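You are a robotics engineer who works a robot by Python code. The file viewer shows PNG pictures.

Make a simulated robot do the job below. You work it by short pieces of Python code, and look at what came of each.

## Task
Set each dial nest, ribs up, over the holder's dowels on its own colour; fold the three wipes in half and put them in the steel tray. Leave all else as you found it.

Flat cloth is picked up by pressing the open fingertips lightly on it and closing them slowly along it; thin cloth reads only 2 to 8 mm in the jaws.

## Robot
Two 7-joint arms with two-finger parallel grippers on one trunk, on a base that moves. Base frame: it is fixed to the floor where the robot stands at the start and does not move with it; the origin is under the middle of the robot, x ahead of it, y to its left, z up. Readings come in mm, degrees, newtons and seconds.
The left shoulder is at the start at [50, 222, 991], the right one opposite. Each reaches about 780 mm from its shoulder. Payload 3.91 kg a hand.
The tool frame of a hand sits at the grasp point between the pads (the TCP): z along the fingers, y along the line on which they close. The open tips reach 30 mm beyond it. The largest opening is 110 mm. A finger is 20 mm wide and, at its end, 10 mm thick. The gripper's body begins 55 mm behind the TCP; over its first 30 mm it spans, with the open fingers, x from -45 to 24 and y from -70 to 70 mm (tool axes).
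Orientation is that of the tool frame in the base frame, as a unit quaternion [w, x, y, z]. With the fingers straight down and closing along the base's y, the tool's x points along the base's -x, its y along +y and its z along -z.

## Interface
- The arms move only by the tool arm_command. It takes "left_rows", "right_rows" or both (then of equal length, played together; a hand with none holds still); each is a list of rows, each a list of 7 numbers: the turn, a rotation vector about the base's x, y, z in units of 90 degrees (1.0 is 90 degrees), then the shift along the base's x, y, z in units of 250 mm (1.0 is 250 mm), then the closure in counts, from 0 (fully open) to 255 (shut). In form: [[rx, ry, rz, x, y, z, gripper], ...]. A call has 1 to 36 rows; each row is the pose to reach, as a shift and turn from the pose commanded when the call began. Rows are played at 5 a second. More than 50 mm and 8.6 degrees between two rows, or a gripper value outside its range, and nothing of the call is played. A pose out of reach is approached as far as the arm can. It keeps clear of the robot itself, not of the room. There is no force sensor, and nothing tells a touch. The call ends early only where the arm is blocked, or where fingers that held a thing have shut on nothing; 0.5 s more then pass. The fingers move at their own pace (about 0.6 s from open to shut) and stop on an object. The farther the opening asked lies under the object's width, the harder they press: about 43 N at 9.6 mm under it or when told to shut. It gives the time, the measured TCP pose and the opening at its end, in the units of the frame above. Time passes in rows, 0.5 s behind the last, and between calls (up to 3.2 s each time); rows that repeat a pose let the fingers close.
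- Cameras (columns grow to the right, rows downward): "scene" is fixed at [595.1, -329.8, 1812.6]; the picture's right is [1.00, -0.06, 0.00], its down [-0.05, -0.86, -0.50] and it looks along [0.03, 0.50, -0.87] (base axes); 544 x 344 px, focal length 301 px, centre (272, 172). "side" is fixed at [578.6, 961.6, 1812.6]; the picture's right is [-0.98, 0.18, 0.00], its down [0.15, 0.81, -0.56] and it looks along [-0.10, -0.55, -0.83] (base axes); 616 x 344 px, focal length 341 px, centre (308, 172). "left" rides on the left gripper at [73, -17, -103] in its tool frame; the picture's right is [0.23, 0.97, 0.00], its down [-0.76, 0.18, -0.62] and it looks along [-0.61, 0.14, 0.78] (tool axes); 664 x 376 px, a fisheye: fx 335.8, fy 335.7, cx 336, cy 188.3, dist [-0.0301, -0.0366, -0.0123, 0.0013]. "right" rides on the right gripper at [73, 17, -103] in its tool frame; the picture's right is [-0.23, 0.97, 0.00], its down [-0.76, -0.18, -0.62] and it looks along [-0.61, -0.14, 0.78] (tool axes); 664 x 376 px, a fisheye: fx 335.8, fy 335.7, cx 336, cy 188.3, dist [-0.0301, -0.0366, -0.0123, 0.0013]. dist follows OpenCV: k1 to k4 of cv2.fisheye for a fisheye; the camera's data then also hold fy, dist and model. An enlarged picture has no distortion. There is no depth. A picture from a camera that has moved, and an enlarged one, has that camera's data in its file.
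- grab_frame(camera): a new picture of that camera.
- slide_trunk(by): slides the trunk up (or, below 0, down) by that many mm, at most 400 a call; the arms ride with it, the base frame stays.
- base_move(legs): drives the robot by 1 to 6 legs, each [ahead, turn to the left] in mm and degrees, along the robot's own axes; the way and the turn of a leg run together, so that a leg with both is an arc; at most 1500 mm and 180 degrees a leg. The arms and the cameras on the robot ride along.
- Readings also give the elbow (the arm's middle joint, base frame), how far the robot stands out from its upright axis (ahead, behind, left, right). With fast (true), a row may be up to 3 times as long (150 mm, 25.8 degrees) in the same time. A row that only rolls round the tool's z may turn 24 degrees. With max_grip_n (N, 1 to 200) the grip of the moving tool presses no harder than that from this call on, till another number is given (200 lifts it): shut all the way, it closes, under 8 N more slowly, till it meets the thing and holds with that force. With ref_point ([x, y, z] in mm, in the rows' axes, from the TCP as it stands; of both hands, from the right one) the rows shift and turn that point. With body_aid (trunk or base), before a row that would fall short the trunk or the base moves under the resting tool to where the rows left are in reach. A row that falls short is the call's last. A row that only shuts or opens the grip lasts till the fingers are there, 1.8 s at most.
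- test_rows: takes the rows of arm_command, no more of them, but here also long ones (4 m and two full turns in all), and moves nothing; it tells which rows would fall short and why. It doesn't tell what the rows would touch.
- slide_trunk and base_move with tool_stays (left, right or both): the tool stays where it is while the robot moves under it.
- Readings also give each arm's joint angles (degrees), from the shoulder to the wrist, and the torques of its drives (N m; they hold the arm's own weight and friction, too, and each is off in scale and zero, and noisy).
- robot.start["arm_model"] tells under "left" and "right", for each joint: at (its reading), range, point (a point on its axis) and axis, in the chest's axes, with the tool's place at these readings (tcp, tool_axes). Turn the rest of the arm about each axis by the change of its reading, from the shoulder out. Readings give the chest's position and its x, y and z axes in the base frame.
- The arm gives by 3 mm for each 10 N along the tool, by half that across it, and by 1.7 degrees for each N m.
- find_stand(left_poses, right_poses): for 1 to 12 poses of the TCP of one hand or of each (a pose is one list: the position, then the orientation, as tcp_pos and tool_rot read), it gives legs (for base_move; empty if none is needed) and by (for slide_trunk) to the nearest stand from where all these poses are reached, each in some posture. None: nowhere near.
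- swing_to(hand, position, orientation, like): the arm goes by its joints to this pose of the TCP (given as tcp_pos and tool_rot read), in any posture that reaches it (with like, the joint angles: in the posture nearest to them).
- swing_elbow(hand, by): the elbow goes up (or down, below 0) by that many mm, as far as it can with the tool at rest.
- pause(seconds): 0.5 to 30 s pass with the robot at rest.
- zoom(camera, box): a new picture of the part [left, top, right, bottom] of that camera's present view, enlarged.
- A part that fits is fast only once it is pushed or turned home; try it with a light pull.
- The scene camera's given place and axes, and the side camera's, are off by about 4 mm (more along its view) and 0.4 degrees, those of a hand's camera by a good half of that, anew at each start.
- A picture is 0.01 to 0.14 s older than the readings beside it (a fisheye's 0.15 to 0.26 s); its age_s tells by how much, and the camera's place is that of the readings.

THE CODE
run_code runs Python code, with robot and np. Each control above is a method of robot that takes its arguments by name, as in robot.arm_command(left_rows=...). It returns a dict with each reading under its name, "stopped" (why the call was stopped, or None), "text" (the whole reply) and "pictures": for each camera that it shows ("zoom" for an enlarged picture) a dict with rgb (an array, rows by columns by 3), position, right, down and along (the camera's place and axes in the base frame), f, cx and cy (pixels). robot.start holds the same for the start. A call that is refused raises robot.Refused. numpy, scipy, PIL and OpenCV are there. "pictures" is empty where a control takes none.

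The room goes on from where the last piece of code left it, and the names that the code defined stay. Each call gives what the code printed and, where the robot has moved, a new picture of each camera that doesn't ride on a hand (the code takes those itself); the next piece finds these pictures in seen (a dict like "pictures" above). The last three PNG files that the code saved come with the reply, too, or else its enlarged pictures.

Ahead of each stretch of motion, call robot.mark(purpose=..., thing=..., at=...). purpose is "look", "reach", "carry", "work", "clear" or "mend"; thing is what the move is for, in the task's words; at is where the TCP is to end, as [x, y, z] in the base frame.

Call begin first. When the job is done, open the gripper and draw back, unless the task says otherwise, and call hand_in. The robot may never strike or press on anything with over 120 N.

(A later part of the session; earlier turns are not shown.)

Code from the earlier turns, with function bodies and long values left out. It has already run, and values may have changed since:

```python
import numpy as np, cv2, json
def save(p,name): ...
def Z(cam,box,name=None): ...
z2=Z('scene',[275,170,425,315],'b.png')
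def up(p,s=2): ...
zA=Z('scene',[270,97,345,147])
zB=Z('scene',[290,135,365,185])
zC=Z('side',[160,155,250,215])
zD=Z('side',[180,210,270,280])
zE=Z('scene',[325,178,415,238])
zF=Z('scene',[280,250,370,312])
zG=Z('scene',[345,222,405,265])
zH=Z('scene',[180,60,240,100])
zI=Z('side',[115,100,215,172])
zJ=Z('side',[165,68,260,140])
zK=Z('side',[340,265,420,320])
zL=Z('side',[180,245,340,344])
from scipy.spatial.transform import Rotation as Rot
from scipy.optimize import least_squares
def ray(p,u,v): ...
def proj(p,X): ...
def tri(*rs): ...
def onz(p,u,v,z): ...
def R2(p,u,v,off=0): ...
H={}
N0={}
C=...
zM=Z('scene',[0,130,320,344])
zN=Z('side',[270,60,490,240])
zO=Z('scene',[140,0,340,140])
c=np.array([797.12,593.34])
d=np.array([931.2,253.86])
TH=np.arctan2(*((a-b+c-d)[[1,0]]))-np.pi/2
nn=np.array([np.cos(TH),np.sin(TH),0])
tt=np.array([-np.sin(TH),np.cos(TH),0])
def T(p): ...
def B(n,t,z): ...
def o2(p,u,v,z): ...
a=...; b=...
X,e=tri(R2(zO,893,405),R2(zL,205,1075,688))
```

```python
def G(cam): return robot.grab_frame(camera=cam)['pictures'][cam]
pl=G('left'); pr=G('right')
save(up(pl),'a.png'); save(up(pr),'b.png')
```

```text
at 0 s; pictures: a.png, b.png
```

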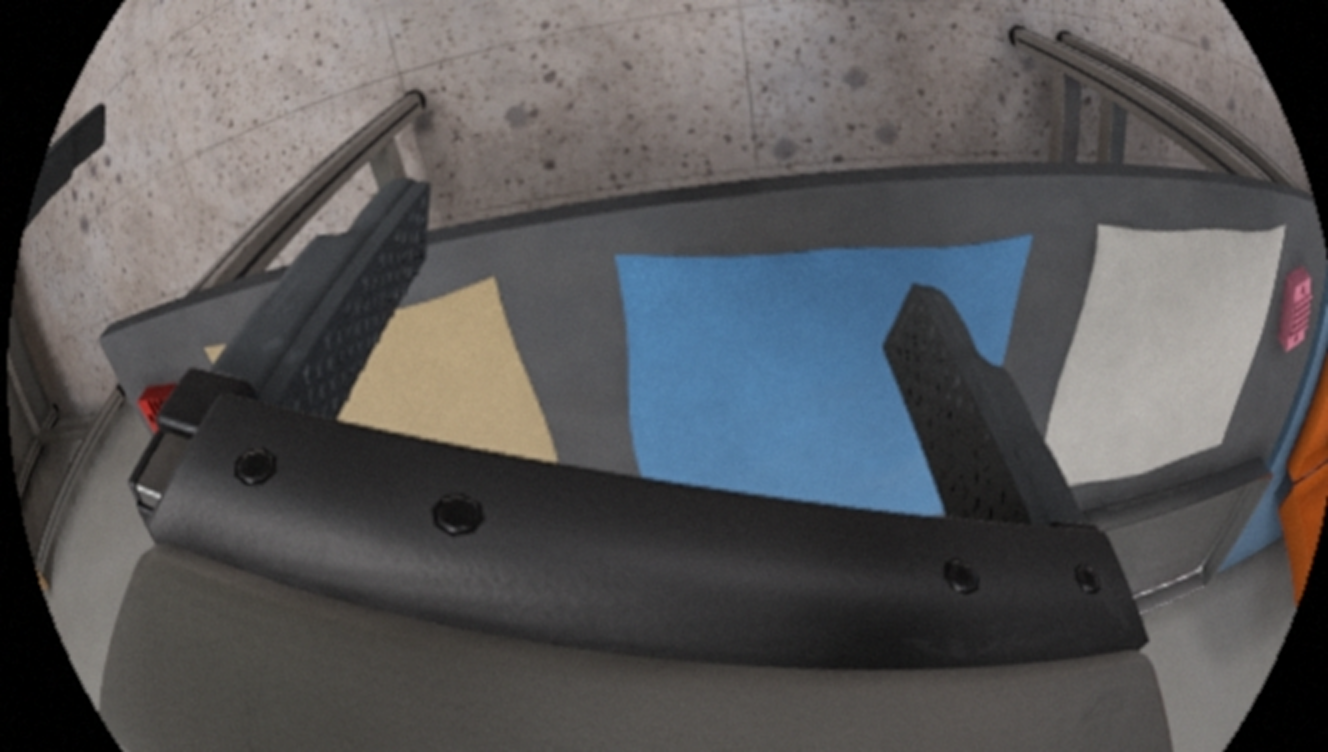

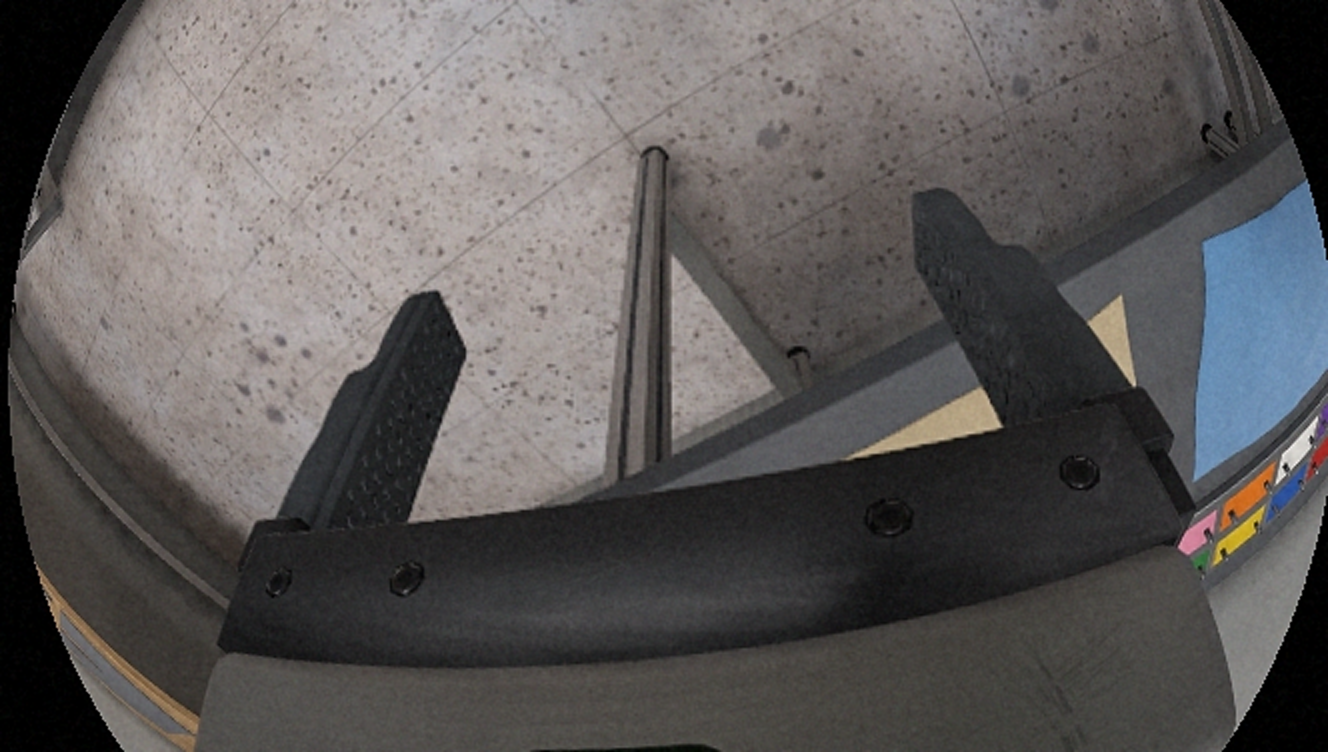

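```python
print('leg R',T(tri(R2(pl,418,97),R2(pr,654,150))[0]), T(o2(pr,654,150,0)), T(o2(pr,798,352,0)))
print('leg L',T(o2(pl,1015,35,0)),T(o2(pl,1062,37,0)))
zP=Z('scene',[20,170,170,320]); save(up(zP),'a.png')
zQ=Z('side',[340,10,470,150]); save(up(zQ),'b.png')
def Rdown(yaw):
    # tool down; yaw = base direction (deg) of the tool's -x axis (away from the camera); yaw 0 = start orientation
    return Rot.from_euler('z',yaw,degrees=True)*Rot.from_quat([0,1,0,0])
def wq(R): q=R.as_quat(); return [q[3],q[0],q[1],q[2]]
def qR(q): return Rot.from_quat([q[1],q[2],q[3],q[0]])
THd=np.degrees(TH)
def pose(p,R): return [float(x) for x in list(p)+wq(R)]
for nm,ps in {'blue':[pose(B(1007,-344,842),Rdown(THd+86.6))],'far':[pose(B(929,-60,855),Rdown(THd+90)),pose(B(929,212,855),Rdown(THd+90))]}.items():
    print(nm,robot.find_stand(right_poses=ps)['text'])
```

```text
leg R [ 524.55 -470.43    3.08] [ 523.76 -470.32    0.  ] [1029.82 -476.55    0.  ]
leg L [529.39 611.98   0.  ] [523.23 722.84   0.  ]
blue legs: [[0.0, 11.3], [382.4, 0.0], [0.0, 48.7]]
by: -100.0
far legs: [[0.0, 59.0], [437.3, 0.0], [0.0, 1.0]]
by: -100.0
at 0 s; pictures: scene, side, a.png, b.png
```

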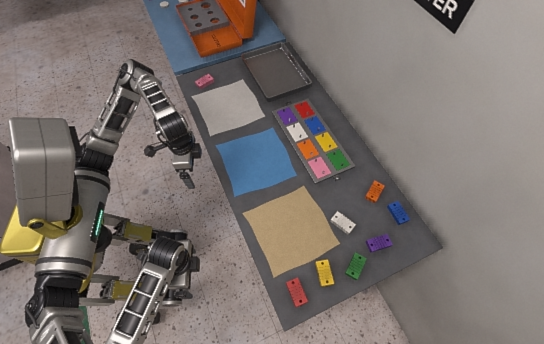

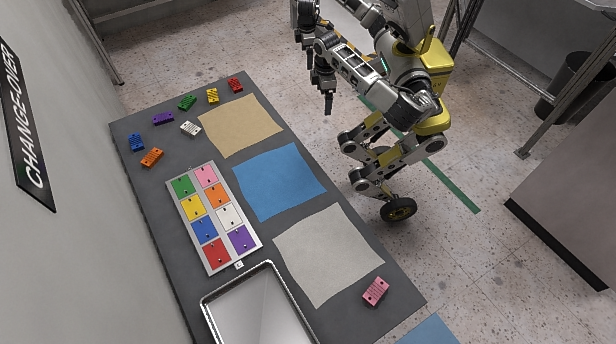

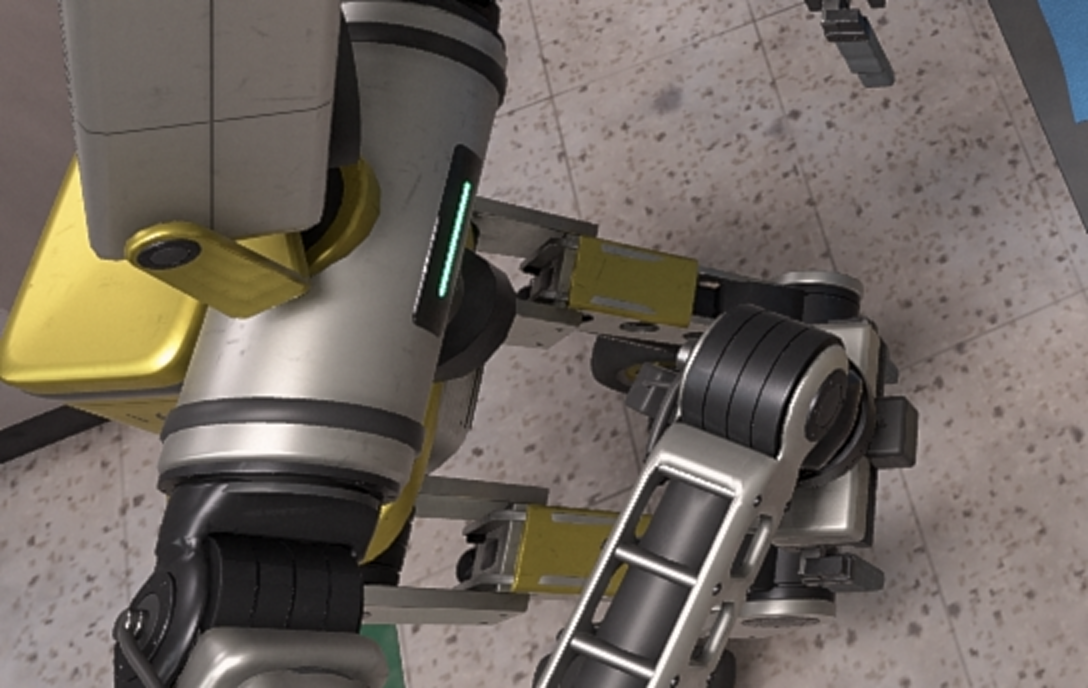

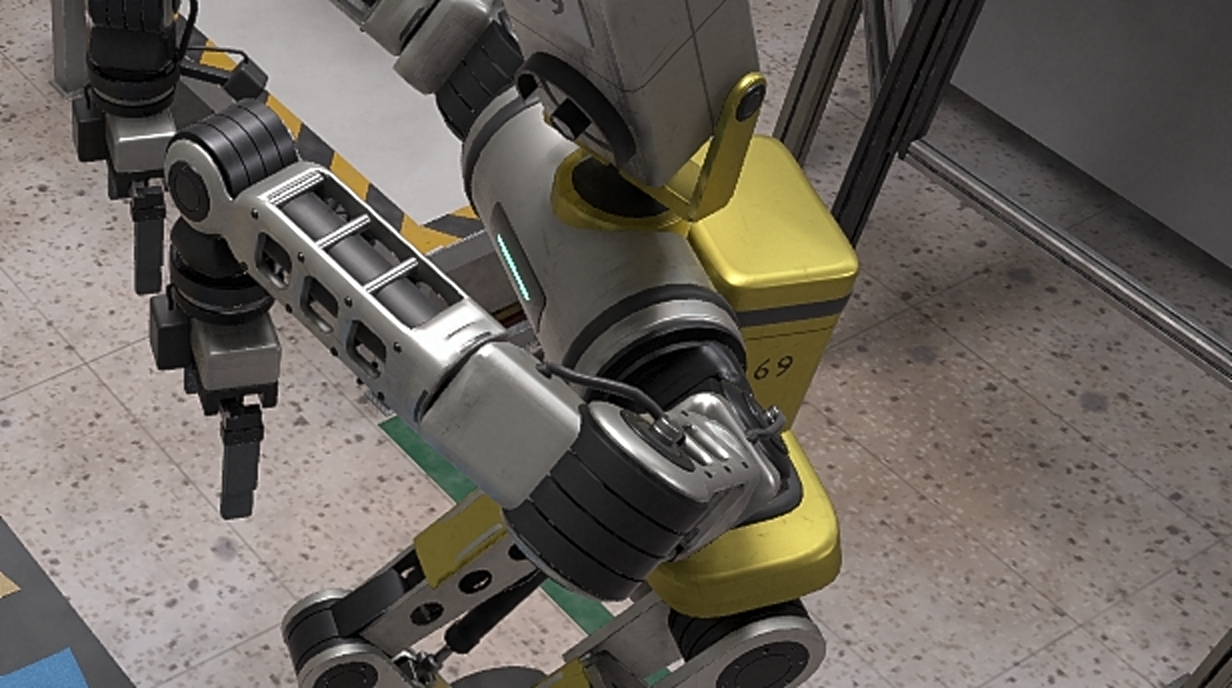

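```python
AM=robot.start['arm_model']
def fk(h,q):
    m=AM[h]; R=np.eye(3); t=np.zeros(3); pts=[]
    for i in range(7):
        p=np.array(m['point'][i]); ax=np.array(m['axis'][i]); ax=ax/np.linalg.norm(ax)
        pts.append(R@p+t)
        Ri=Rot.from_rotvec(ax*np.radians(q[i]-m['at'][i])).as_matrix()
        t=t+R@(p-Ri@p); R=R@Ri
    return R@np.array(m['tcp'])+t, R@np.array(m['tool_axes']).T, np.array(pts)
def ik(h,p,Rm,q0,w=0.02):
    lo,hi=np.array(AM[h]['range']).T
    q0=np.clip(q0,lo+3.1,hi-3.1)
    def f(q):
        P,R,_=fk(h,q)
        return np.r_[P-p, 300*Rot.from_matrix(R@Rm.T).as_rotvec(), w*(q-q0)]
    s=least_squares(f,q0,bounds=(lo+3,hi-3))
    return s.x, np.linalg.norm(s.fun[:6]), fk(h,s.x)[2][3]
def inchest(stand,p,R):  # stand (n,t,heading,chest z), p,R in table frame
    Rz=Rot.from_euler('z',-stand[2],degrees=True)
    return Rz.apply(np.array(p,float)-[stand[0],stand[1],stand[3]]), (Rz*R).as_matrix()
NT={k:(T((a+b)/2),(np.degrees(np.arctan2(*(a-b)[[1,0]])-TH)%180)) for k,(a,b) in N0.items()}
F={'pink':(846.5,-62),'orange':(846.5,30),'white':(846.5,122),'purple':(846.5,214),'green':(930,-62),'yellow':(930,30),'blue':(930,122),'red':(930,214)}
st=(360,40,32,991)
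for fam in (90,-90):
    print('fam',fam)
    for k in ['red','yellow','green','purple','blue','orange','white']:
        c,a=NT[k]; psi=a if fam==90 else a-180
        q0=np.array(AM['right']['at']); q0[6]=60 if fam==90 else -100
        q,e,el=ik('right',*inchest(st,[c[0],c[1],880],Rdown(psi)),q0)
        q2,e2,el2=ik('right',*inchest(st,[*F[k],900],Rdown(fam)),q)
        print(k,q.round(0),round(e,1),el[2].round(0),'|',q2.round(0),round(e2,1),el2[2].round(0))
P0=robot.start['pictures']
print('wall foot',T(onz(P0['scene'],378,286,0)),T(onz(P0['scene'],413,343,0)))
zR=Z('scene',[360,230,480,344]); save(up(zR),'a.png')
zS=Z('side',[30,0,180,140]); save(up(zS),'b.png')
```

```text
fam 90
red [ 89. 144. -75. 106. -84. 112.  88.] 124.0 8.0 | [ 97.  19. -81.  54. -91. 103. 158.] 0.0 36.0
yellow [ 96. 144. -74. 114. -86. 112. 107.] 25.2 -20.0 | [ 96.  54. -80.  88. -87. 105. 157.] 0.0 22.0
green [  95.  125.  -75.  122.  -88.  112. -169.] 149.5 -8.0 | [  88.   65.  -67.  117.  -87.  112. -169.] 143.3 2.0
purple [109. 108. -85.  82. -99. 111.  12.] 0.0 -23.0 | [ 122.   20. -121.   79.  -56.   79.  169.] 0.0 142.0
blue [ 119.   81. -108.   53.  -93.  101.   96.] 0.0 25.0 | [ 109.   38. -103.   76.  -75.   93.  159.] 0.0 78.0
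orange [ 134.   85. -123.   90.  -90.  100. -169.] 56.0 21.0 | [  86.   55.  -64.  117.  -84.  112. -169.] 58.0 -5.0
white [106. 117. -83. 116. -87. 112.  97.] 0.0 -30.0 | [ 130.   36. -126.   97.  -59.   78.  169.] 0.0 151.0
fam -90
red [ 89. 144. -75. 106. -84. 112. -92.] 124.0 8.0 | [ 97.  19. -81.  54. -91. 103. -22.] 0.0 36.0
yellow [ 96. 144. -74. 114. -86. 112. -73.] 25.2 -20.0 | [ 96.  54. -80.  88. -87. 105. -23.] 0.0 23.0
green [101. 129. -77.  99. -94. 112. -34.] 0.0 -28.0 | [ 97.  69. -80.  95. -86. 106. -32.] 0.0 18.0
purple [ 108.  108.  -85.   82.  -99.  111. -168.] 0.0 -22.0 | [100.  25. -87.  79. -82.  99.  -4.] 0.0 51.0
blue [ 119.   81. -108.   53.  -93.  101.  -84.] 0.0 25.0 | [ 109.   38. -103.   76.  -75.   93.  -21.] 0.0 78.0
orange [ 118.   84. -106.   78.  -89.  102.   -6.] 0.0 20.0 | [ 114.   60. -100.  109.  -75.   96.   -9.] 0.0 64.0
white [106. 117. -83. 116. -87. 112. -83.] 0.0 -30.0 | [101.  43. -87.  97. -80. 100.  -3.] 0.0 47.0
wall foot [1105.44 -512.18    0.  ] [1107.85 -825.03    0.  ]
at 0 s; pictures: a.png, b.png
```

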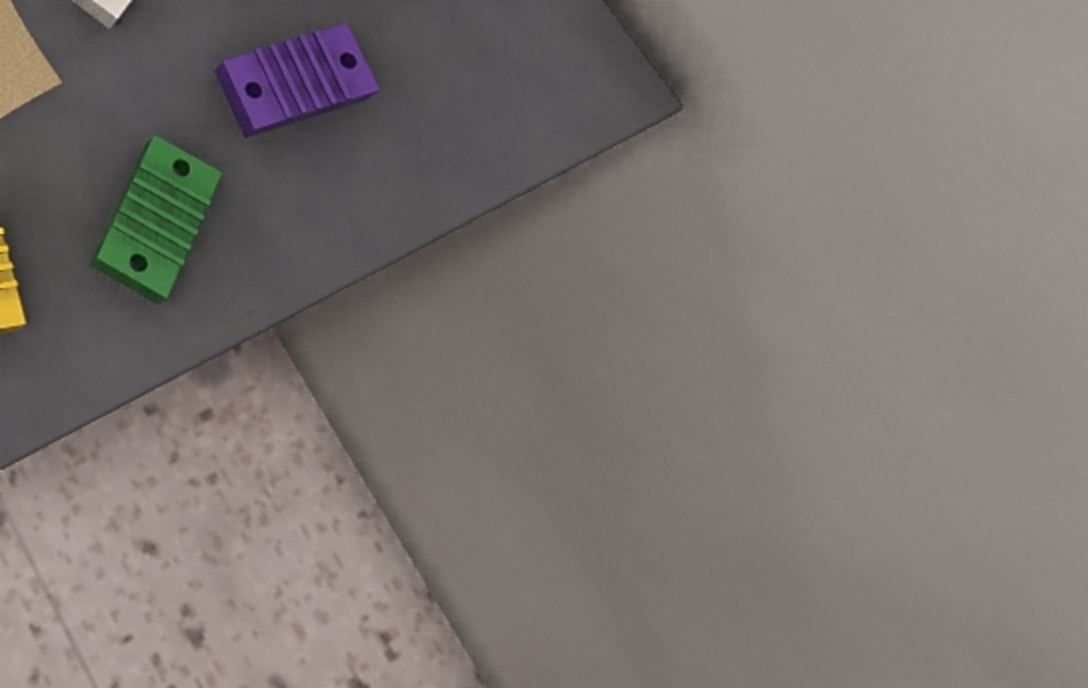

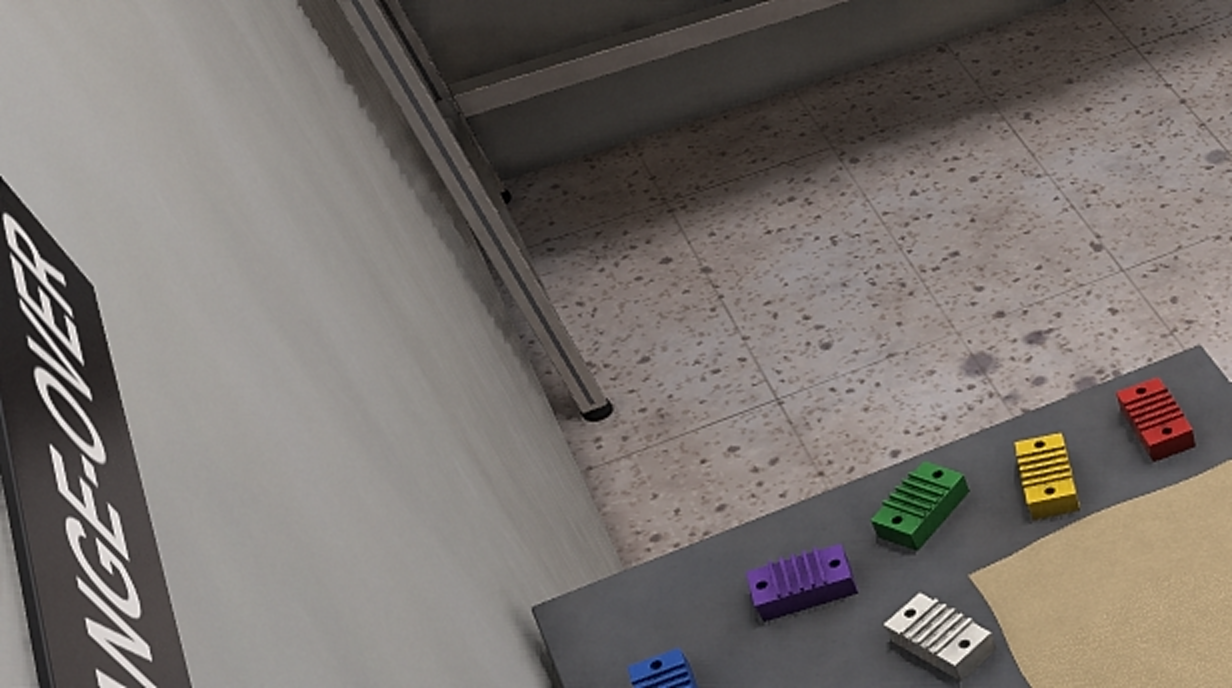

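```python
import time
def ikscan(h,p,Rm,nsw=37):
    # analytic-ish: scan elbow swivel; returns list of (margin, q, elbow)
    m=AM[h]; P=np.array(m['point']); S=P[1]; L1=np.linalg.norm(P[3]-P[1]); L2=np.linalg.norm(P[5]-P[3])
    W=p-190*Rm[:,2]; D=np.linalg.norm(W-S)
    return D,L1,L2
print(ikscan('right',np.array([300,-200,0.]),Rdown(0).as_matrix()))
def best(h,p,Rm,seeds):
    out=None
    lo,hi=np.array(AM[h]['range']).T
    for s in seeds:
        q,e,el=ik(h,p,Rm,np.array(s,float))
        if e<0.5: return q,e,el
        if out is None or e<out[1]: out=(q,e,el)
    return out
seeds=[[110,60,-95,90,-80,95,-50],[150,70,-140,90,-30,70,-50]]
t0=time.time()
for st in [(365,0,30,991),(365,0,30,1060),(365,-20,30,1060),(365,20,25,1060),(365,40,32,1060),(365,0,35,1060)]:
    print(st); s=''
    for k in ['red','yellow','green','purple','blue','orange','white']:
        c,a=NT[k]; psi=a-180 if k!='purple' else a-180
        q,e,el=best('right',*inchest(st,[c[0],c[1],860],Rdown(psi)),seeds)
        q2,e2,el2=best('right',*inchest(st,[*F[k],910],Rdown(-90)),seeds)
        print('  ',k,q.round(0),round(e,1),(el[2]+st[3]).round(0),'|',q2.round(0),round(e2,1),(el2[2]+st[3]).round(0))
print(time.time()-t0)
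```

```text
(np.float64(314.79015232373456), np.float64(298.24132845734175), np.float64(288.7038274772262))
(365, 0, 30, 991)
   red [ 93. 144. -77. 125. -82. 112. -75.] 114.9 985.0 | [103.   4. -96.  35. -78.  98. -30.] 0.0 1056.0
   yellow [101. 144. -78. 126. -86. 112. -64.] 16.3 950.0 | [108.  44. -98.  82. -78.  97. -22.] 0.0 1060.0
   green [104. 128. -83. 109. -93. 110. -25.] 0.0 951.0 | [111.  60. -98.  91. -79. 100. -28.] 0.0 1047.0
   purple [ 105.  107.  -89.   91.  -94.  106. -158.] 0.0 974.0 | [106.  13. -96.  65. -75.  95.  -8.] 0.0 1072.0
   blue [ 108.   80. -100.   62.  -91.   98.  -75.] 0.0 1010.0 | [106.  27. -97.  66. -77.  96. -22.] 0.0 1064.0
   orange [ 107.   78. -100.   82.  -88.   98.    1.] 0.0 1011.0 | [112.  49. -97. 103. -74.  96.  -6.] 0.0 1066.0
   white [108. 111. -90. 121. -87. 107. -74.] 0.0 964.0 | [109.  32. -97.  88. -74.  94.  -4.] 0.0 1075.0
(365, 0, 30, 1060)
   red [   7.  144. -110.  130.    7.   16. -169.] 43.3 1287.0 | [ 97.   7. -98.  41. -80.  91. -26.] 0.0 1093.0
   yellow [ 52. 144. -90. 126. -76.  57. -68.] 26.7 1200.0 | [ 102.   46. -100.   85.  -82.   89.  -21.] 0.0 1101.0
   green [100. 131. -95. 110. -95.  95. -25.] 0.0 1026.0 | [ 103.   62. -101.   95.  -84.   91.  -27.] 0.0 1094.0
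   purple [ 100.  109.  -98.   92.  -93.   92. -158.] 0.0 1043.0 | [100.  14. -98.  69. -79.  88.  -6.] 0.0 1106.0
   blue [ 100.   81. -104.   63.  -87.   87.  -74.] 0.0 1066.0 | [ 99.  29. -99.  70. -81.  89. -20.] 0.0 1101.0
   orange [ 100.   79. -104.   83.  -88.   86.    2.] 0.0 1068.0 | [ 104.   50. -100.  106.  -81.   88.   -5.] 0.0 1105.0
   white [101. 114. -99. 123. -93.  93. -75.] 0.0 1038.0 | [102.  33. -99.  91. -80.  87.  -3.] 0.0 1110.0
(365, -20, 30, 1060)
   red [   6.  144. -109.  134.    7.   12. -169.] 47.8 1288.0 | [ 96.   0. -97.  30. -81.  92. -30.] 0.0 1089.0
   yellow [ 67. 144. -90. 130. -84.  70. -60.] 24.8 1151.0 | [101.  42. -99.  83. -82.  89. -20.] 0.0 1102.0
   green [101. 131. -95. 114. -95.  95. -21.] 0.0 1025.0 | [ 103.   58. -100.   93.  -83.   90.  -26.] 0.0 1096.0
   purple [ 101.  108.  -99.   95.  -93.   92. -154.] 0.0 1043.0 | [ 99.  10. -98.  63. -79.  89.  -7.] 0.0 1104.0
   blue [  99.   80. -104.   66.  -87.   86.  -71.] 0.0 1067.0 | [ 99.  25. -98.  65. -81.  89. -20.] 0.0 1100.0
   orange [ 100.   77. -104.   84.  -87.   86.    4.] 0.0 1070.0 | [ 103.   47. -100.  103.  -81.   88.   -4.] 0.0 1107.0
   white [ 101.  111. -100.  124.  -93.   92.  -71.] 0.0 1040.0 | [101.  29. -99.  87. -80.  87.  -3.] 0.0 1110.0
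(365, 20, 25, 1060)
   red [   4.  144. -103.  128.    7.   18. -169.] 36.2 1289.0 | [ 97.   2. -97.  37. -80.  91. -30.] 0.0 1091.0
   yellow [ 99. 144. -93. 126. -95.  95. -68.] 0.0 1025.0 | [101.  41. -99.  82. -82.  89. -24.] 0.0 1102.0
   green [101. 123. -96. 106. -95.  94. -26.] 0.0 1030.0 | [ 103.   56. -100.   91.  -83.   90.  -31.] 0.0 1096.0
   purple [ 102.  101. -101.   87.  -92.   90. -160.] 0.0 1049.0 | [ 99.  10. -98.  68. -79.  88.  -9.] 0.0 1105.0
   blue [  97.   72. -103.   56.  -85.   86.  -78.] 0.0 1069.0 | [ 99.  24. -98.  66. -81.  89. -23.] 0.0 1101.0
   orange [  99.   72. -104.   77.  -86.   85.   -2.] 0.0 1072.0 | [103.  46. -99. 104. -81.  88.  -9.] 0.0 1107.0
   white [ 101.  107. -101.  119.  -93.   92.  -77.] 0.0 1043.0 | [101.  29. -98.  89. -80.  87.  -6.] 0.0 1110.0
(365, 40, 32, 1060)
   red [  11.  144. -116.  120.    4.   24. -169.] 33.4 1284.0 | [ 98.  21. -98.  60. -81.  90. -20.] 0.0 1099.0
   yellow [ -14.  144.  -96.  119.   35.   31. -169.] 7.2 1283.0 | [ 103.   56. -100.   92.  -83.   90.  -23.] 0.0 1097.0
   green [100. 134. -93. 102. -96.  95. -34.] 0.0 1027.0 | [ 105.   72. -101.   99.  -85.   93.  -31.] 0.0 1085.0
   purple [  99.  113.  -97.   86.  -94.   92. -167.] 0.0 1042.0 | [101.  26. -99.  83. -80.  88.  -2.] 0.0 1109.0
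   blue [ 100.   85. -104.   58.  -87.   87.  -82.] 0.0 1063.0 | [101.  40. -99.  80. -81.  89. -19.] 0.0 1102.0
   orange [ 101.   86. -104.   82.  -89.   87.   -5.] 0.0 1063.0 | [ 105.   61. -100.  113.  -82.   90.   -7.] 0.0 1098.0
   white [100. 121. -97. 119. -94.  94. -85.] 0.0 1034.0 | [ 103.   44. -100.  100.  -81.   88.   -2.] 0.0 1108.0
(365, 0, 35, 1060)
   red [  -7.  144. -122.  132. -127.  -31.  -39.] 0.0 1290.0 | [ 98.  18. -98.  53. -81.  90. -21.] 0.0 1097.0
   yellow [ -11.  144.  -98.  124.   35.   27. -169.] 20.8 1285.0 | [ 103.   54. -100.   91.  -83.   90.  -19.] 0.0 1098.0
   green [100. 139. -93. 110. -96.  96. -29.] 0.0 1023.0 | [ 105.   70. -101.  100.  -85.   92.  -26.] 0.0 1087.0
   purple [  99.  117.  -96.   93.  -94.   92. -160.] 0.0 1040.0 | [100.  23. -99.  77. -80.  88.  -2.] 0.0 1107.0
   blue [ 101.   90. -104.   67.  -89.   88.  -75.] 0.0 1060.0 | [100.  37. -99.  77. -81.  89. -17.] 0.0 1102.0
   orange [ 101.   88. -104.   86.  -90.   88.    1.] 0.0 1061.0 | [ 105.   58. -100.  111.  -82.   89.   -3.] 0.0 1100.0
   white [100. 123. -97. 124. -94.  94. -78.] 0.0 1033.0 | [ 103.   41. -100.   97.  -81.   88.    0.] 0.0 1109.0
13.390157699584961
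at 0 s; pictures: none, as the robot has not moved
```

```python
def rect(p,pts,z,off=0):
    P=np.array([onz(p,u/2,(v-off)/2,z) for u,v in pts]); return [np.linalg.norm(P[i]-P[(i+1)%4]).round(1) for i in range(4)]
print('purple',rect(zG,[(416,290),(740,191),(827,367),(497,471)],829.5))
print('pink',rect(zK,[(591,139),(732,255),(537,513),(394,390)],831.2))
print('pink h', tri(R2(zH,383,1194,688),R2(zK,716,290))[0])
o=onz(zH,372/2,(1142-688)/2,831.2); print(o,[proj(zH,[o[0],o[1],z])[0]*2+[0,688] for z in (809,811,813)])
print('hole d',np.linalg.norm(onz(zK,618/2,224/2,831.2)-onz(zK,660/2,224/2,831.2)), 'dowel d',np.linalg.norm(onz(zB,470/2,(1210-688)/2,825)-onz(zB,501/2,(1210-688)/2,825)))
for k,v in C.items():
    print(k,T(tri(*v)[0]))

# ---------- motion helpers (all in base frame) ----------
ST={}
def upd(r):
    for k in r:
        if k not in('pictures','text'): ST[k]=r[k]
    return r
upd(robot.start)
GR={'left':110.,'right':110.}
def cur(h): return np.array(ST[h+'_tcp_pos'],float), qR(ST[h+'_tool_rot'])
def cnt(op): return float(np.clip(255*(1-op/110.),0,255))
def RT(psi,tilt=0,tdir=0):
    # tool down with yaw psi in the table frame; fingers leaned by tilt toward table direction tdir
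    ax=np.array([np.sin(TH+np.radians(tdir)),-np.cos(TH+np.radians(tdir)),0])
    return Rot.from_rotvec(ax*np.radians(tilt))*Rdown(THd+psi)
def dense(start,wps,n=40):
    # wps: dicts p,R,g(opening),b(blend radius),v(speed limit mm/row on the segment leading to it)
    P=[start[0]]+[np.array(w['p'],float) for w in wps]
    Rs=[start[1]]; Gs=[start[2]]
    for w in wps: Rs.append(w.get('R',Rs[-1])); Gs.append(w.get('g',Gs[-1]))
    rv=[(Rs[i+1]*Rs[i].inv()).as_rotvec() for i in range(len(wps))]
    for i,w in enumerate(wps):
        if w.get('long'): a=np.linalg.norm(rv[i]); rv[i]=rv[i]*(a-2*np.pi)/a
    L=[max(np.linalg.norm(P[i+1]-P[i]),1e-6) for i in range(len(wps))]
    bl=[0]+[min(w.get('b',25),0.5*L[i] if i>0 else 0.9*L[i],(0.5*L[i+1] if i<len(wps)-2 else 0.9*L[i+1])) if i<len(wps)-1 else 0 for i,w in enumerate(wps)]
    out=[]
    for i,w in enumerate(wps):
        for s in np.linspace(0,1,n,endpoint=(i==len(wps)-1)):
            d=s*L[i]; p=P[i]+s*(P[i+1]-P[i]); u=(P[i+1]-P[i])/L[i]
            if i>0 and d<bl[i]:
                u0=(P[i]-P[i-1])/L[i-1]; p=p+(u-u0)*(bl[i]-d)**2/(4*bl[i])
            if i<len(wps)-1 and L[i]-d<bl[i+1]:
                u1=(P[i+2]-P[i+1])/L[i+1]; p=p+(u1-u)*(bl[i+1]-(L[i]-d))**2/(4*bl[i+1])
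            out.append((p,Rot.from_rotvec(rv[i]*s)*Rs[i],Gs[i]+s*(Gs[i+1]-Gs[i]),w.get('v',44)))
    return out
def timing(ds,acc=16.,wmax=8.0):
    # ds: list of dense paths (same length); returns indices (float) for rows
    m=len(ds[0]); dl=np.zeros(m-1); vm=np.full(m-1,99.)
    for d in ds:
        for i in range(m-1):
            a=np.degrees((d[i+1][1]*d[i][1].inv()).magnitude())
            dl[i]=max(dl[i],np.linalg.norm(d[i+1][0]-d[i][0]),a*44/wmax,1e-3); vm[i]=min(vm[i],d[i][3])
    v=np.r_[0.5,np.minimum(vm[1:],vm[:-1]),0.5]
    for i in range(m-1): v[i+1]=min(v[i+1],np.sqrt(v[i]**2+2*acc*dl[i]))
    for i in range(m-2,-1,-1): v[i]=min(v[i],np.sqrt(v[i+1]**2+2*acc*dl[i]))
    t=np.r_[0,np.cumsum(2*dl/(v[1:]+v[:-1]))]
    N=max(1,int(np.ceil(t[-1])))
    return np.interp(np.linspace(0,t[-1],N+1)[1:],t,np.arange(m))
def samp(d,x):
    i=min(int(x),len(d)-2); f=x-i
    return d[i][0]+f*(d[i+1][0]-d[i][0]), Rot.from_rotvec((d[i+1][1]*d[i][1].inv()).as_rotvec()*f)*d[i][1], d[i][2]+f*(d[i+1][2]-d[i][2])
def plan(starts=None,**hw):
    st={h:(starts[h] if starts else (*cur(h),GR[h])) for h in hw}
    ds={h:dense(st[h],w) for h,w in hw.items()}
    xs=timing(list(ds.values()))
    return {h:[samp(ds[h],x) for x in xs] for h in hw}
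def torows(h,seq):
    p0,R0=cur(h)
    return [[float(x) for x in np.r_[(R*R0.inv()).as_rotvec()/(np.pi/2),(p-p0)/250,cnt(g)]] for p,R,g in seq]
def show():
    for h in('left','right'):
        p,R=cur(h); M=R.as_matrix(); x=-M[:,0]
        print(h,'T',T(p),'psi %.1f'%((np.degrees(np.arctan2(x[1],x[0]))-THd+180)%360-180),'z',T(M[:,2]*100),'op',ST[h+'_opening'],'q',np.round(ST[h+'_joint angles']),'elb',T(ST[h+'_elbow']).round(0))
    x,y,hd=ST['robot x, y, heading']; print('stand',T([x,y,ST['chest position'][2]]),round(hd-THd,1),'t',ST['clock'])
def test(seqs):
    print(robot.test_rows(**{h+'_rows':torows(h,s) for h,s in seqs.items()})['text'])
def play(seqs,**kw):
    n=len(next(iter(seqs.values())))
    assert n<=36,n
    r=upd(robot.arm_command(**{h+'_rows':torows(h,s) for h,s in seqs.items()},**kw))
    for h,s in seqs.items(): GR[h]=s[-1][2]
    if r['stopped']: print('STOPPED',r['stopped'])
    return r
show()
```

```text
purple [np.float64(74.8), np.float64(39.1), np.float64(75.0), np.float64(39.3)]
pink [np.float64(39.1), np.float64(75.1), np.float64(39.1), np.float64(75.3)]
pink h [308.47 728.9  787.22]
[329.34 699.06 831.2 ] [array([ 389.3 , 1204.54]), array([ 387.76, 1199.  ]), array([ 386.22, 1193.45])]
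hole d 9.566394392591299 dowel d 8.528052456482767
purple_fl [814.96 259.26 821.51]
purple_fr [875.35 259.62 821.77]
red_fl [898.28 259.56 821.3 ]
red_fr [959.21 259.58 821.36]
pink_nl [ 814.76 -105.73  821.49]
pink_nr [ 875.41 -105.41  821.53]
green_nl [ 898.32 -105.66  821.16]
green_nr [ 959.41 -105.42  821.26]
pink_fl [814.92 -21.12 821.42]
dowel pink n top [845.06 -91.8  836.97]
dowel pink f top [845.17 -34.39 836.62]
dowel red f top [928.25 245.94 837.7 ]
tan corner [ 765.   -350.86  811.38]
tan c2 [ 757.32 -105.11  809.83]
tan c3 [ 516.16 -356.9   813.91]
blue c [755.02 -53.61 810.5 ]
blue c2 [767.61 194.08 812.17]
table c [1074.96 -507.35  807.51]
left T [ 403.83    5.12 1027.9 ] psi -21.4 z [   0.    0. -100.] op 110.0 q [ 136.   39. -104.  102.  -52.   98. -119.] elb [ 352.  284. 1164.]
right T [ 294.7  -275.72  968.  ] psi -21.5 z [   0.07    0.19 -100.  ] op 110.0 q [ 122.   42.  -96.  109.  -62.   96. -112.] elb [  84. -468. 1115.]
stand [  1.41   0.3  991.3 ] -21.6 t 0.0
at 0 s; pictures: none, as the robot has not moved
```

```python
def stand():
    x,y,hd=ST['robot x, y, heading']; p=T([x,y,0]); return np.array([p[0],p[1],hd-THd])
def roll(s,legs,trace=False):
    s=np.array(s,float); tr=[]
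    for a,w in legs:
        for i in range(50):
            h=np.radians(s[2]+w/100); s=s+[a/50*np.cos(h),a/50*np.sin(h),w/50]; tr.append(s)
    return np.array(tr) if trace else s
tg=np.array([365,20,4.])
s=least_squares(lambda x:np.r_[(roll(stand(),x.reshape(2,2))-tg)*[1,1,5],0.01*(x[0]-130)],[130,30,240,-5])
legs=s.x.reshape(2,2).round(1).tolist(); print(legs)
robot.mark(purpose='reach',thing='dial nests',at=[float(v) for v in B(750,-105,1018)])
upd(robot.slide_trunk(by=50))
r=upd(robot.base_move(legs=legs)); print(r['stopped']); show()
pl=G('left'); pr=G('right')
save(up(pl),'a.png'); save(up(pr),'b.png')
```

```text
[[130.0, 32.8], [238.1, -7.2]]
None
left T [ 718.78  204.92 1077.9 ] psi 4.8 z [   0.    0. -100.] op 110.0 q [ 136.   39. -104.  102.  -52.   98. -119.] elb [ 549.  432. 1214.]
right T [ 744.72  -95.11 1017.7 ] psi 4.6 z [   0.03    0.2  -100.  ] op 110.0 q [ 122.   42.  -96.  109.  -62.   96. -112.] elb [ 641. -361. 1165.]
stand [ 356.45   18.   1041.2 ] 5.1 t 4.7
at 5 s; pictures: scene, side, a.png, b.png
```

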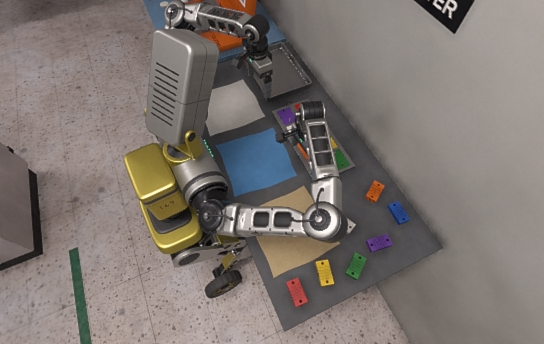

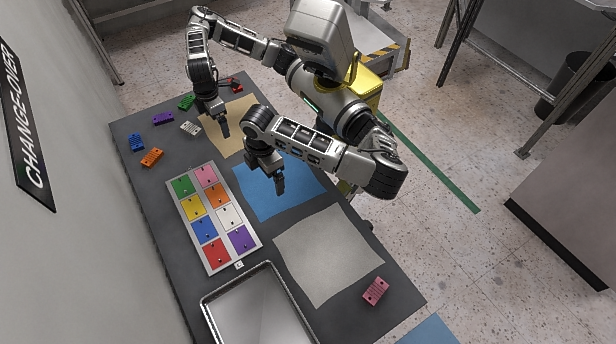

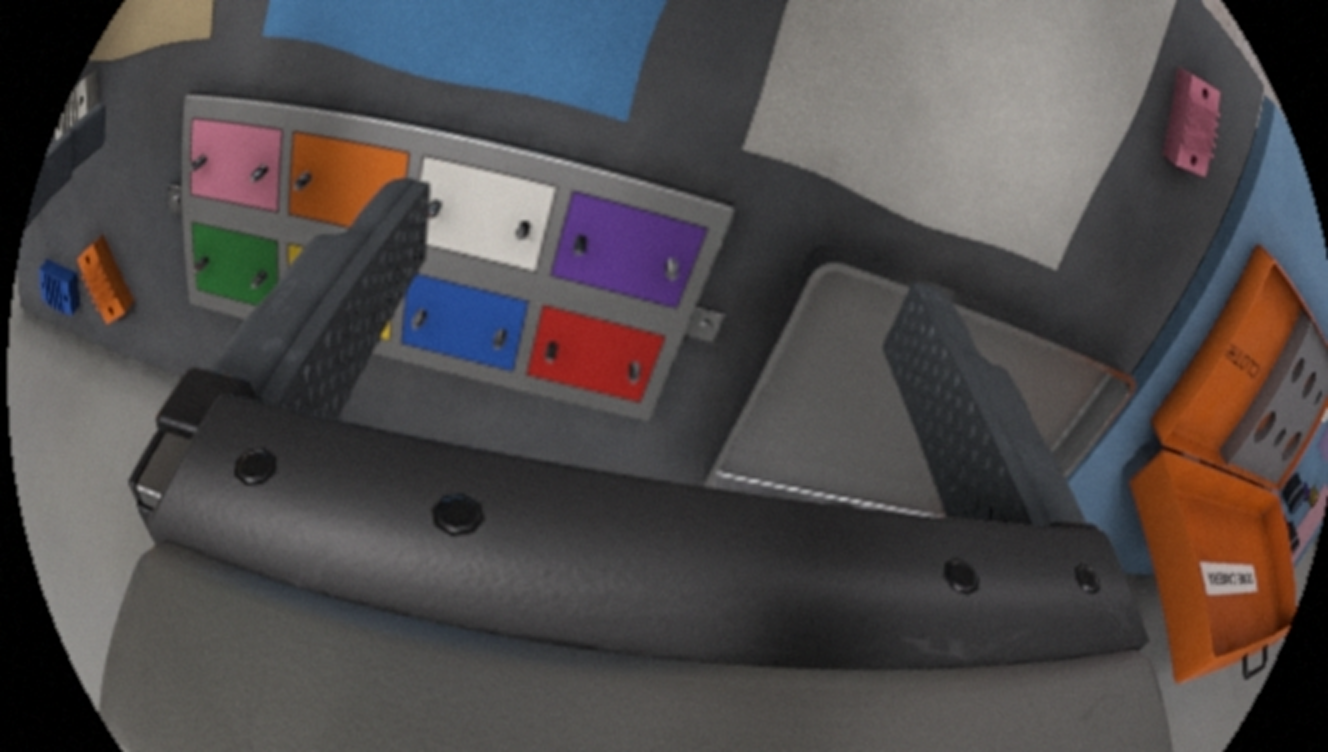

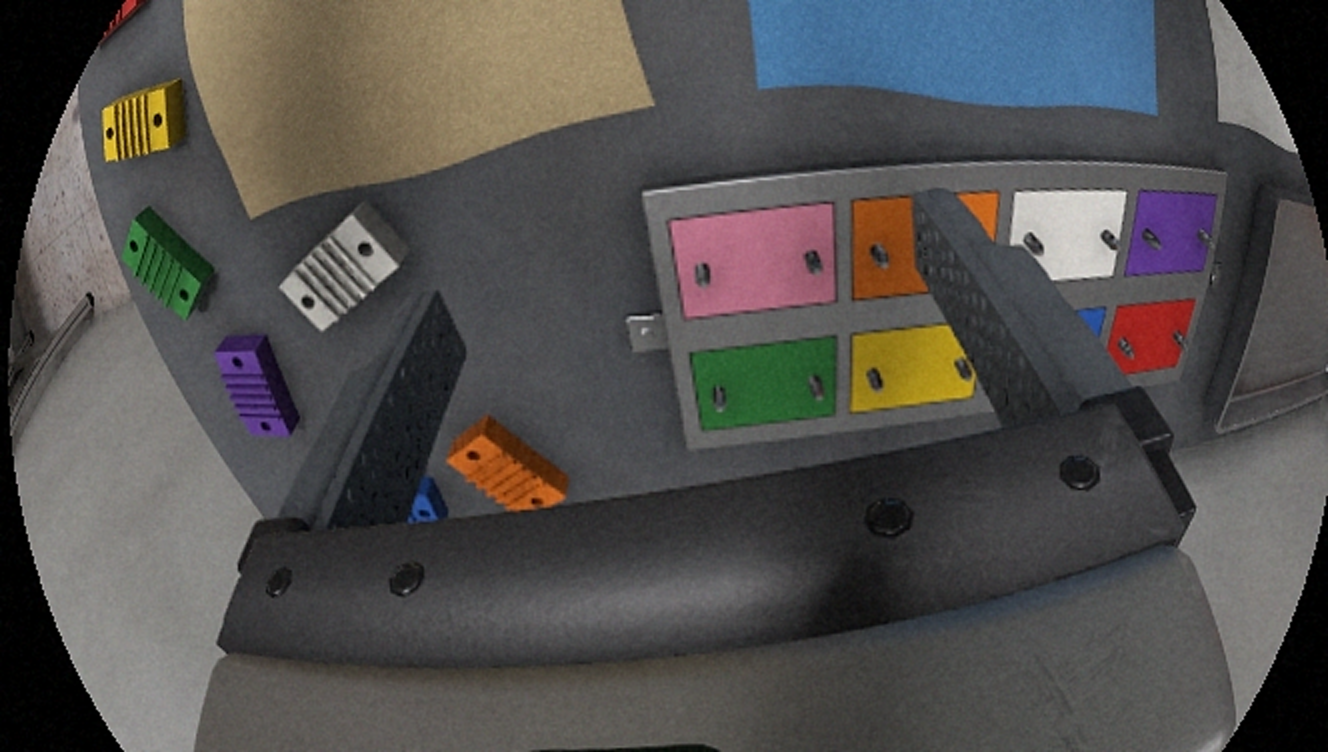

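```python
zr1=Z('right',[315,80,505,230]); zr2=Z('right',[480,70,625,200]); zl1=Z('left',[195,65,375,215]); zl2=Z('left',[80,35,220,165])
for z in (zr1,zl1): print({a:b for a,b in z.items() if a!='rgb'}, z['rgb'].shape)
save(np.vstack([up(zr1),up(zr2)]),'a.png'); save(np.vstack([up(zl1),up(zl2)]),'b.png')
```

```text
{'position': array([ 655.3,  167.3, 1119.9]), 'right': array([-0.22,  0.97,  0.  ]), 'down': array([0.76, 0.18, 0.62]), 'along': array([ 0.61,  0.14, -0.78]), 'f': 1020.1, 'cx': 66.4, 'cy': 452.6, 'age_s': 0.23} (664, 664, 3)
{'position': array([ 534.9,  406.7, 1181.7]), 'right': array([-0.63,  0.77, -0.  ]), 'down': array([0.6 , 0.5 , 0.62]), 'along': array([ 0.48,  0.39, -0.78]), 'f': 1105.8, 'cx': 528.0, 'cy': 515.6, 'age_s': 0.232} (664, 664, 3)
at 5 s; pictures: none, as the robot has not moved
```

```python
from scipy.ndimage import map_coordinates, gaussian_filter1d, gaussian_filter
FI={'pink':(-1,-3),'orange':(-1,-1),'white':(-1,1),'purple':(-1,3),'green':(1,-3),'yellow':(1,-1),'blue':(1,1),'red':(1,3)}
HP=dict(pu=41.85,pv=46.75,hu=30.35,hv=42.3)
def Hpose(x):  # x: n,t,z, rx,ry,rz(deg) in table frame -> (R,p) base
    return (Rot.from_euler('z',TH)*Rot.from_rotvec(np.radians(x[3:6]))).as_matrix(), B(*x[:3])
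HX0=np.array([887,77,821.4,0,0,0.])
def sample(p,X):
    uv=proj(p,X); im=p['rgb']; hh,ww=im.shape[:2]
    ok=(uv[:,0]>2)&(uv[:,0]<ww-2)&(uv[:,1]>2)&(uv[:,1]<hh-2)&((X-p['position'])@p['along']>1)
    return np.stack([map_coordinates(im[...,c].astype(np.float32),[uv[:,1]-0.5,uv[:,0]-0.5],order=1,mode='nearest') for c in range(3)],1),ok,uv
def field_obs(p,hx,rng=4.,keys=None):
    # finds the dark outline; returns (field, axis, sign, along, uv)
    R,o=Hpose(hx); obs=[]; ss=np.arange(-rng-2,rng+2.01,0.1)
    for k,(iu,iv) in FI.items():
        if keys and k not in keys: continue
        c=np.array([iu*HP['pu'],iv*HP['pv']]); hs=np.array([HP['hu'],HP['hv']])
        for ax in(0,1):
            for sg in(-1,1):
                for al in np.arange(-hs[1-ax]+5,hs[1-ax]-4,4.):
                    L=np.zeros((5,len(ss),3)); L[...,ax]=c[ax]+sg*(hs[ax]+ss); L[...,1-ax]=c[1-ax]+al+np.linspace(-1.6,1.6,5)[:,None]
                    col,ok,uv=sample(p,L.reshape(-1,3)@R.T+o)
                    if not ok.all(): continue
                    col=col.reshape(5,len(ss),3).mean(0); uv=uv.reshape(5,len(ss),2)[2]
                    cin=col[:8].mean(0); cout=col[-8:].mean(0)
                    if not colour_is(cin,k): continue
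                    if cout.max()-cout.min()>28 or cout.mean()<60: continue
                    # unmix: col = a*cin + b*cout + (1-a-b)*dark ; position of the inner colour edge from the projection
                    dk=np.array([40,40,40.])
                    if k=='white':
                        a=(col.mean(1)-cout.mean()*0.75)/(cin.mean()-cout.mean()*0.75)
                    else:
                        ch=col-col.mean(1,keepdims=True); ci=cin-cin.mean(); co=cout-cout.mean()
                        a=((ch-co)@(ci-co))/((ci-co)@(ci-co))
                    a=gaussian_filter1d(a,1.5)
                    j=np.where((a[:-1]>=0.5)&(a[1:]<0.5))[0]
                    if len(j)!=1 or abs(ss[j[0]])>rng: continue
                    j=j[0]; f=(a[j]-0.5)/(a[j]-a[j+1])
                    obs.append((k,ax,sg,al,uv[j]+f*(uv[j+1]-uv[j])))
    return obs
def colour_is(c,k):
    h,s,v=cv2.cvtColor(np.uint8([[np.clip(c,0,255)]]),cv2.COLOR_RGB2HSV)[0,0].astype(int); h*=2
    if k=='white': return s<45 and v>150
    if k=='pink': return (h>315 or h<2) and 50<s<150 and v>120
    lo,hi={'orange':(12,35),'yellow':(38,60),'green':(100,150),'blue':(208,235),'purple':(255,290),'red':(-12,10)}[k]
    if h>330: h-=360
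    return lo<=h<=hi and s>100 and v>55
def obs_arr(p,obs):
    D=np.array([ray(p,*o[4])[1] for o in obs])
    return dict(o=np.array(p['position'],float),D=D,ax=np.array([o[1] for o in obs]),sg=np.array([o[2] for o in obs]),
      iu=np.array([FI[o[0]][0] for o in obs]),iv=np.array([FI[o[0]][1] for o in obs]),k=[o[0] for o in obs])
def resid(A,hx,hp=None,o=None,D=None):
    hp=hp or HP; R,t=Hpose(hx); o=((A['o'] if o is None else o)-t)@R; D=(A['D'] if D is None else D)@R
    X=o+D*(-o[2]/D[:,2])[:,None]
    return np.where(A['ax']==0,X[:,0]-A['iu']*hp['pu']-A['sg']*hp['hu'],X[:,1]-A['iv']*hp['pv']-A['sg']*hp['hv'])
def fit_holder(pics,hx,free=(0,1,2,3,4,5),rngs=(5,2),keys=None,verbose=True):
    hx=np.array(hx,float); free=list(free)
    for rng in rngs:
        As=[]
        for p in pics:
            ob=field_obs(p,hx,rng,keys)
            if len(ob)>3: As.append(obs_arr(p,ob))
        def f(x):
            h=hx.copy(); h[free]=x[:-1]; hp=dict(HP,hu=HP['hu']+x[-1],hv=HP['hv']+x[-1])
            return np.r_[np.concatenate([resid(A,h,hp) for A in As]),0.5*x[-1]]
        s=least_squares(f,np.r_[hx[free],0],loss='soft_l1',f_scale=0.15); hx[free]=s.x[:-1]
    if verbose: print('holder',hx,'grow %.2f'%s.x[-1],'n',len(s.fun),'med res %.3f'%np.median(abs(s.fun)))
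    return hx,As
def overlay(p,hx,s=1.5):
    im=up(p,s).copy(); R,o=Hpose(hx)
    for k,(iu,iv) in FI.items():
        c=np.array([iu*HP['pu'],iv*HP['pv'],0])
        q=np.array([[-1,-1],[1,-1],[1,1],[-1,1]])*[HP['hu'],HP['hv']]
        X=(np.c_[q,np.zeros(4)]+c)@R.T+o
        if ((X-p['position'])@p['along']).min()<5: continue
        cv2.polylines(im,[np.int32((proj(p,X)*s-0.5)*16)],True,(0,255,255),1,cv2.LINE_AA,4)
        for sg in(-1,1):
            for z in (0,15):
                u=proj(p,(c+[0,sg*28.75,z])@R.T+o)[0]*s-0.5
                cv2.circle(im,(int(u[0]*16),int(u[1]*16)),24,(0,255,0),-1,cv2.LINE_AA,4)
    return im
hS,AS=fit_holder([zA,zB],HX0); hD,AD=fit_holder([zC,zD],HX0)
hR,AR=fit_holder([zr1,zr2],HX0); hL,AL=fit_holder([zl1,zl2],HX0)
save(overlay(zr1,hR),'a.png'); save(overlay(zl1,hL),'b.png')
```

```text
holder [888.51  76.59 821.61   0.05  -0.25  -0.07] grow -0.59 n 572 med res 0.082
holder [885.55  77.03 819.84  -0.2    0.16   0.18] grow -0.61 n 510 med res 0.095
holder [886.19  74.34 814.24  -0.04  -0.07  -0.16] grow -0.69 n 219 med res 0.025
holder [893.06  74.72 819.16  -0.35  -0.14   0.05] grow -0.68 n 145 med res 0.107
at 5 s; pictures: a.png, b.png
```

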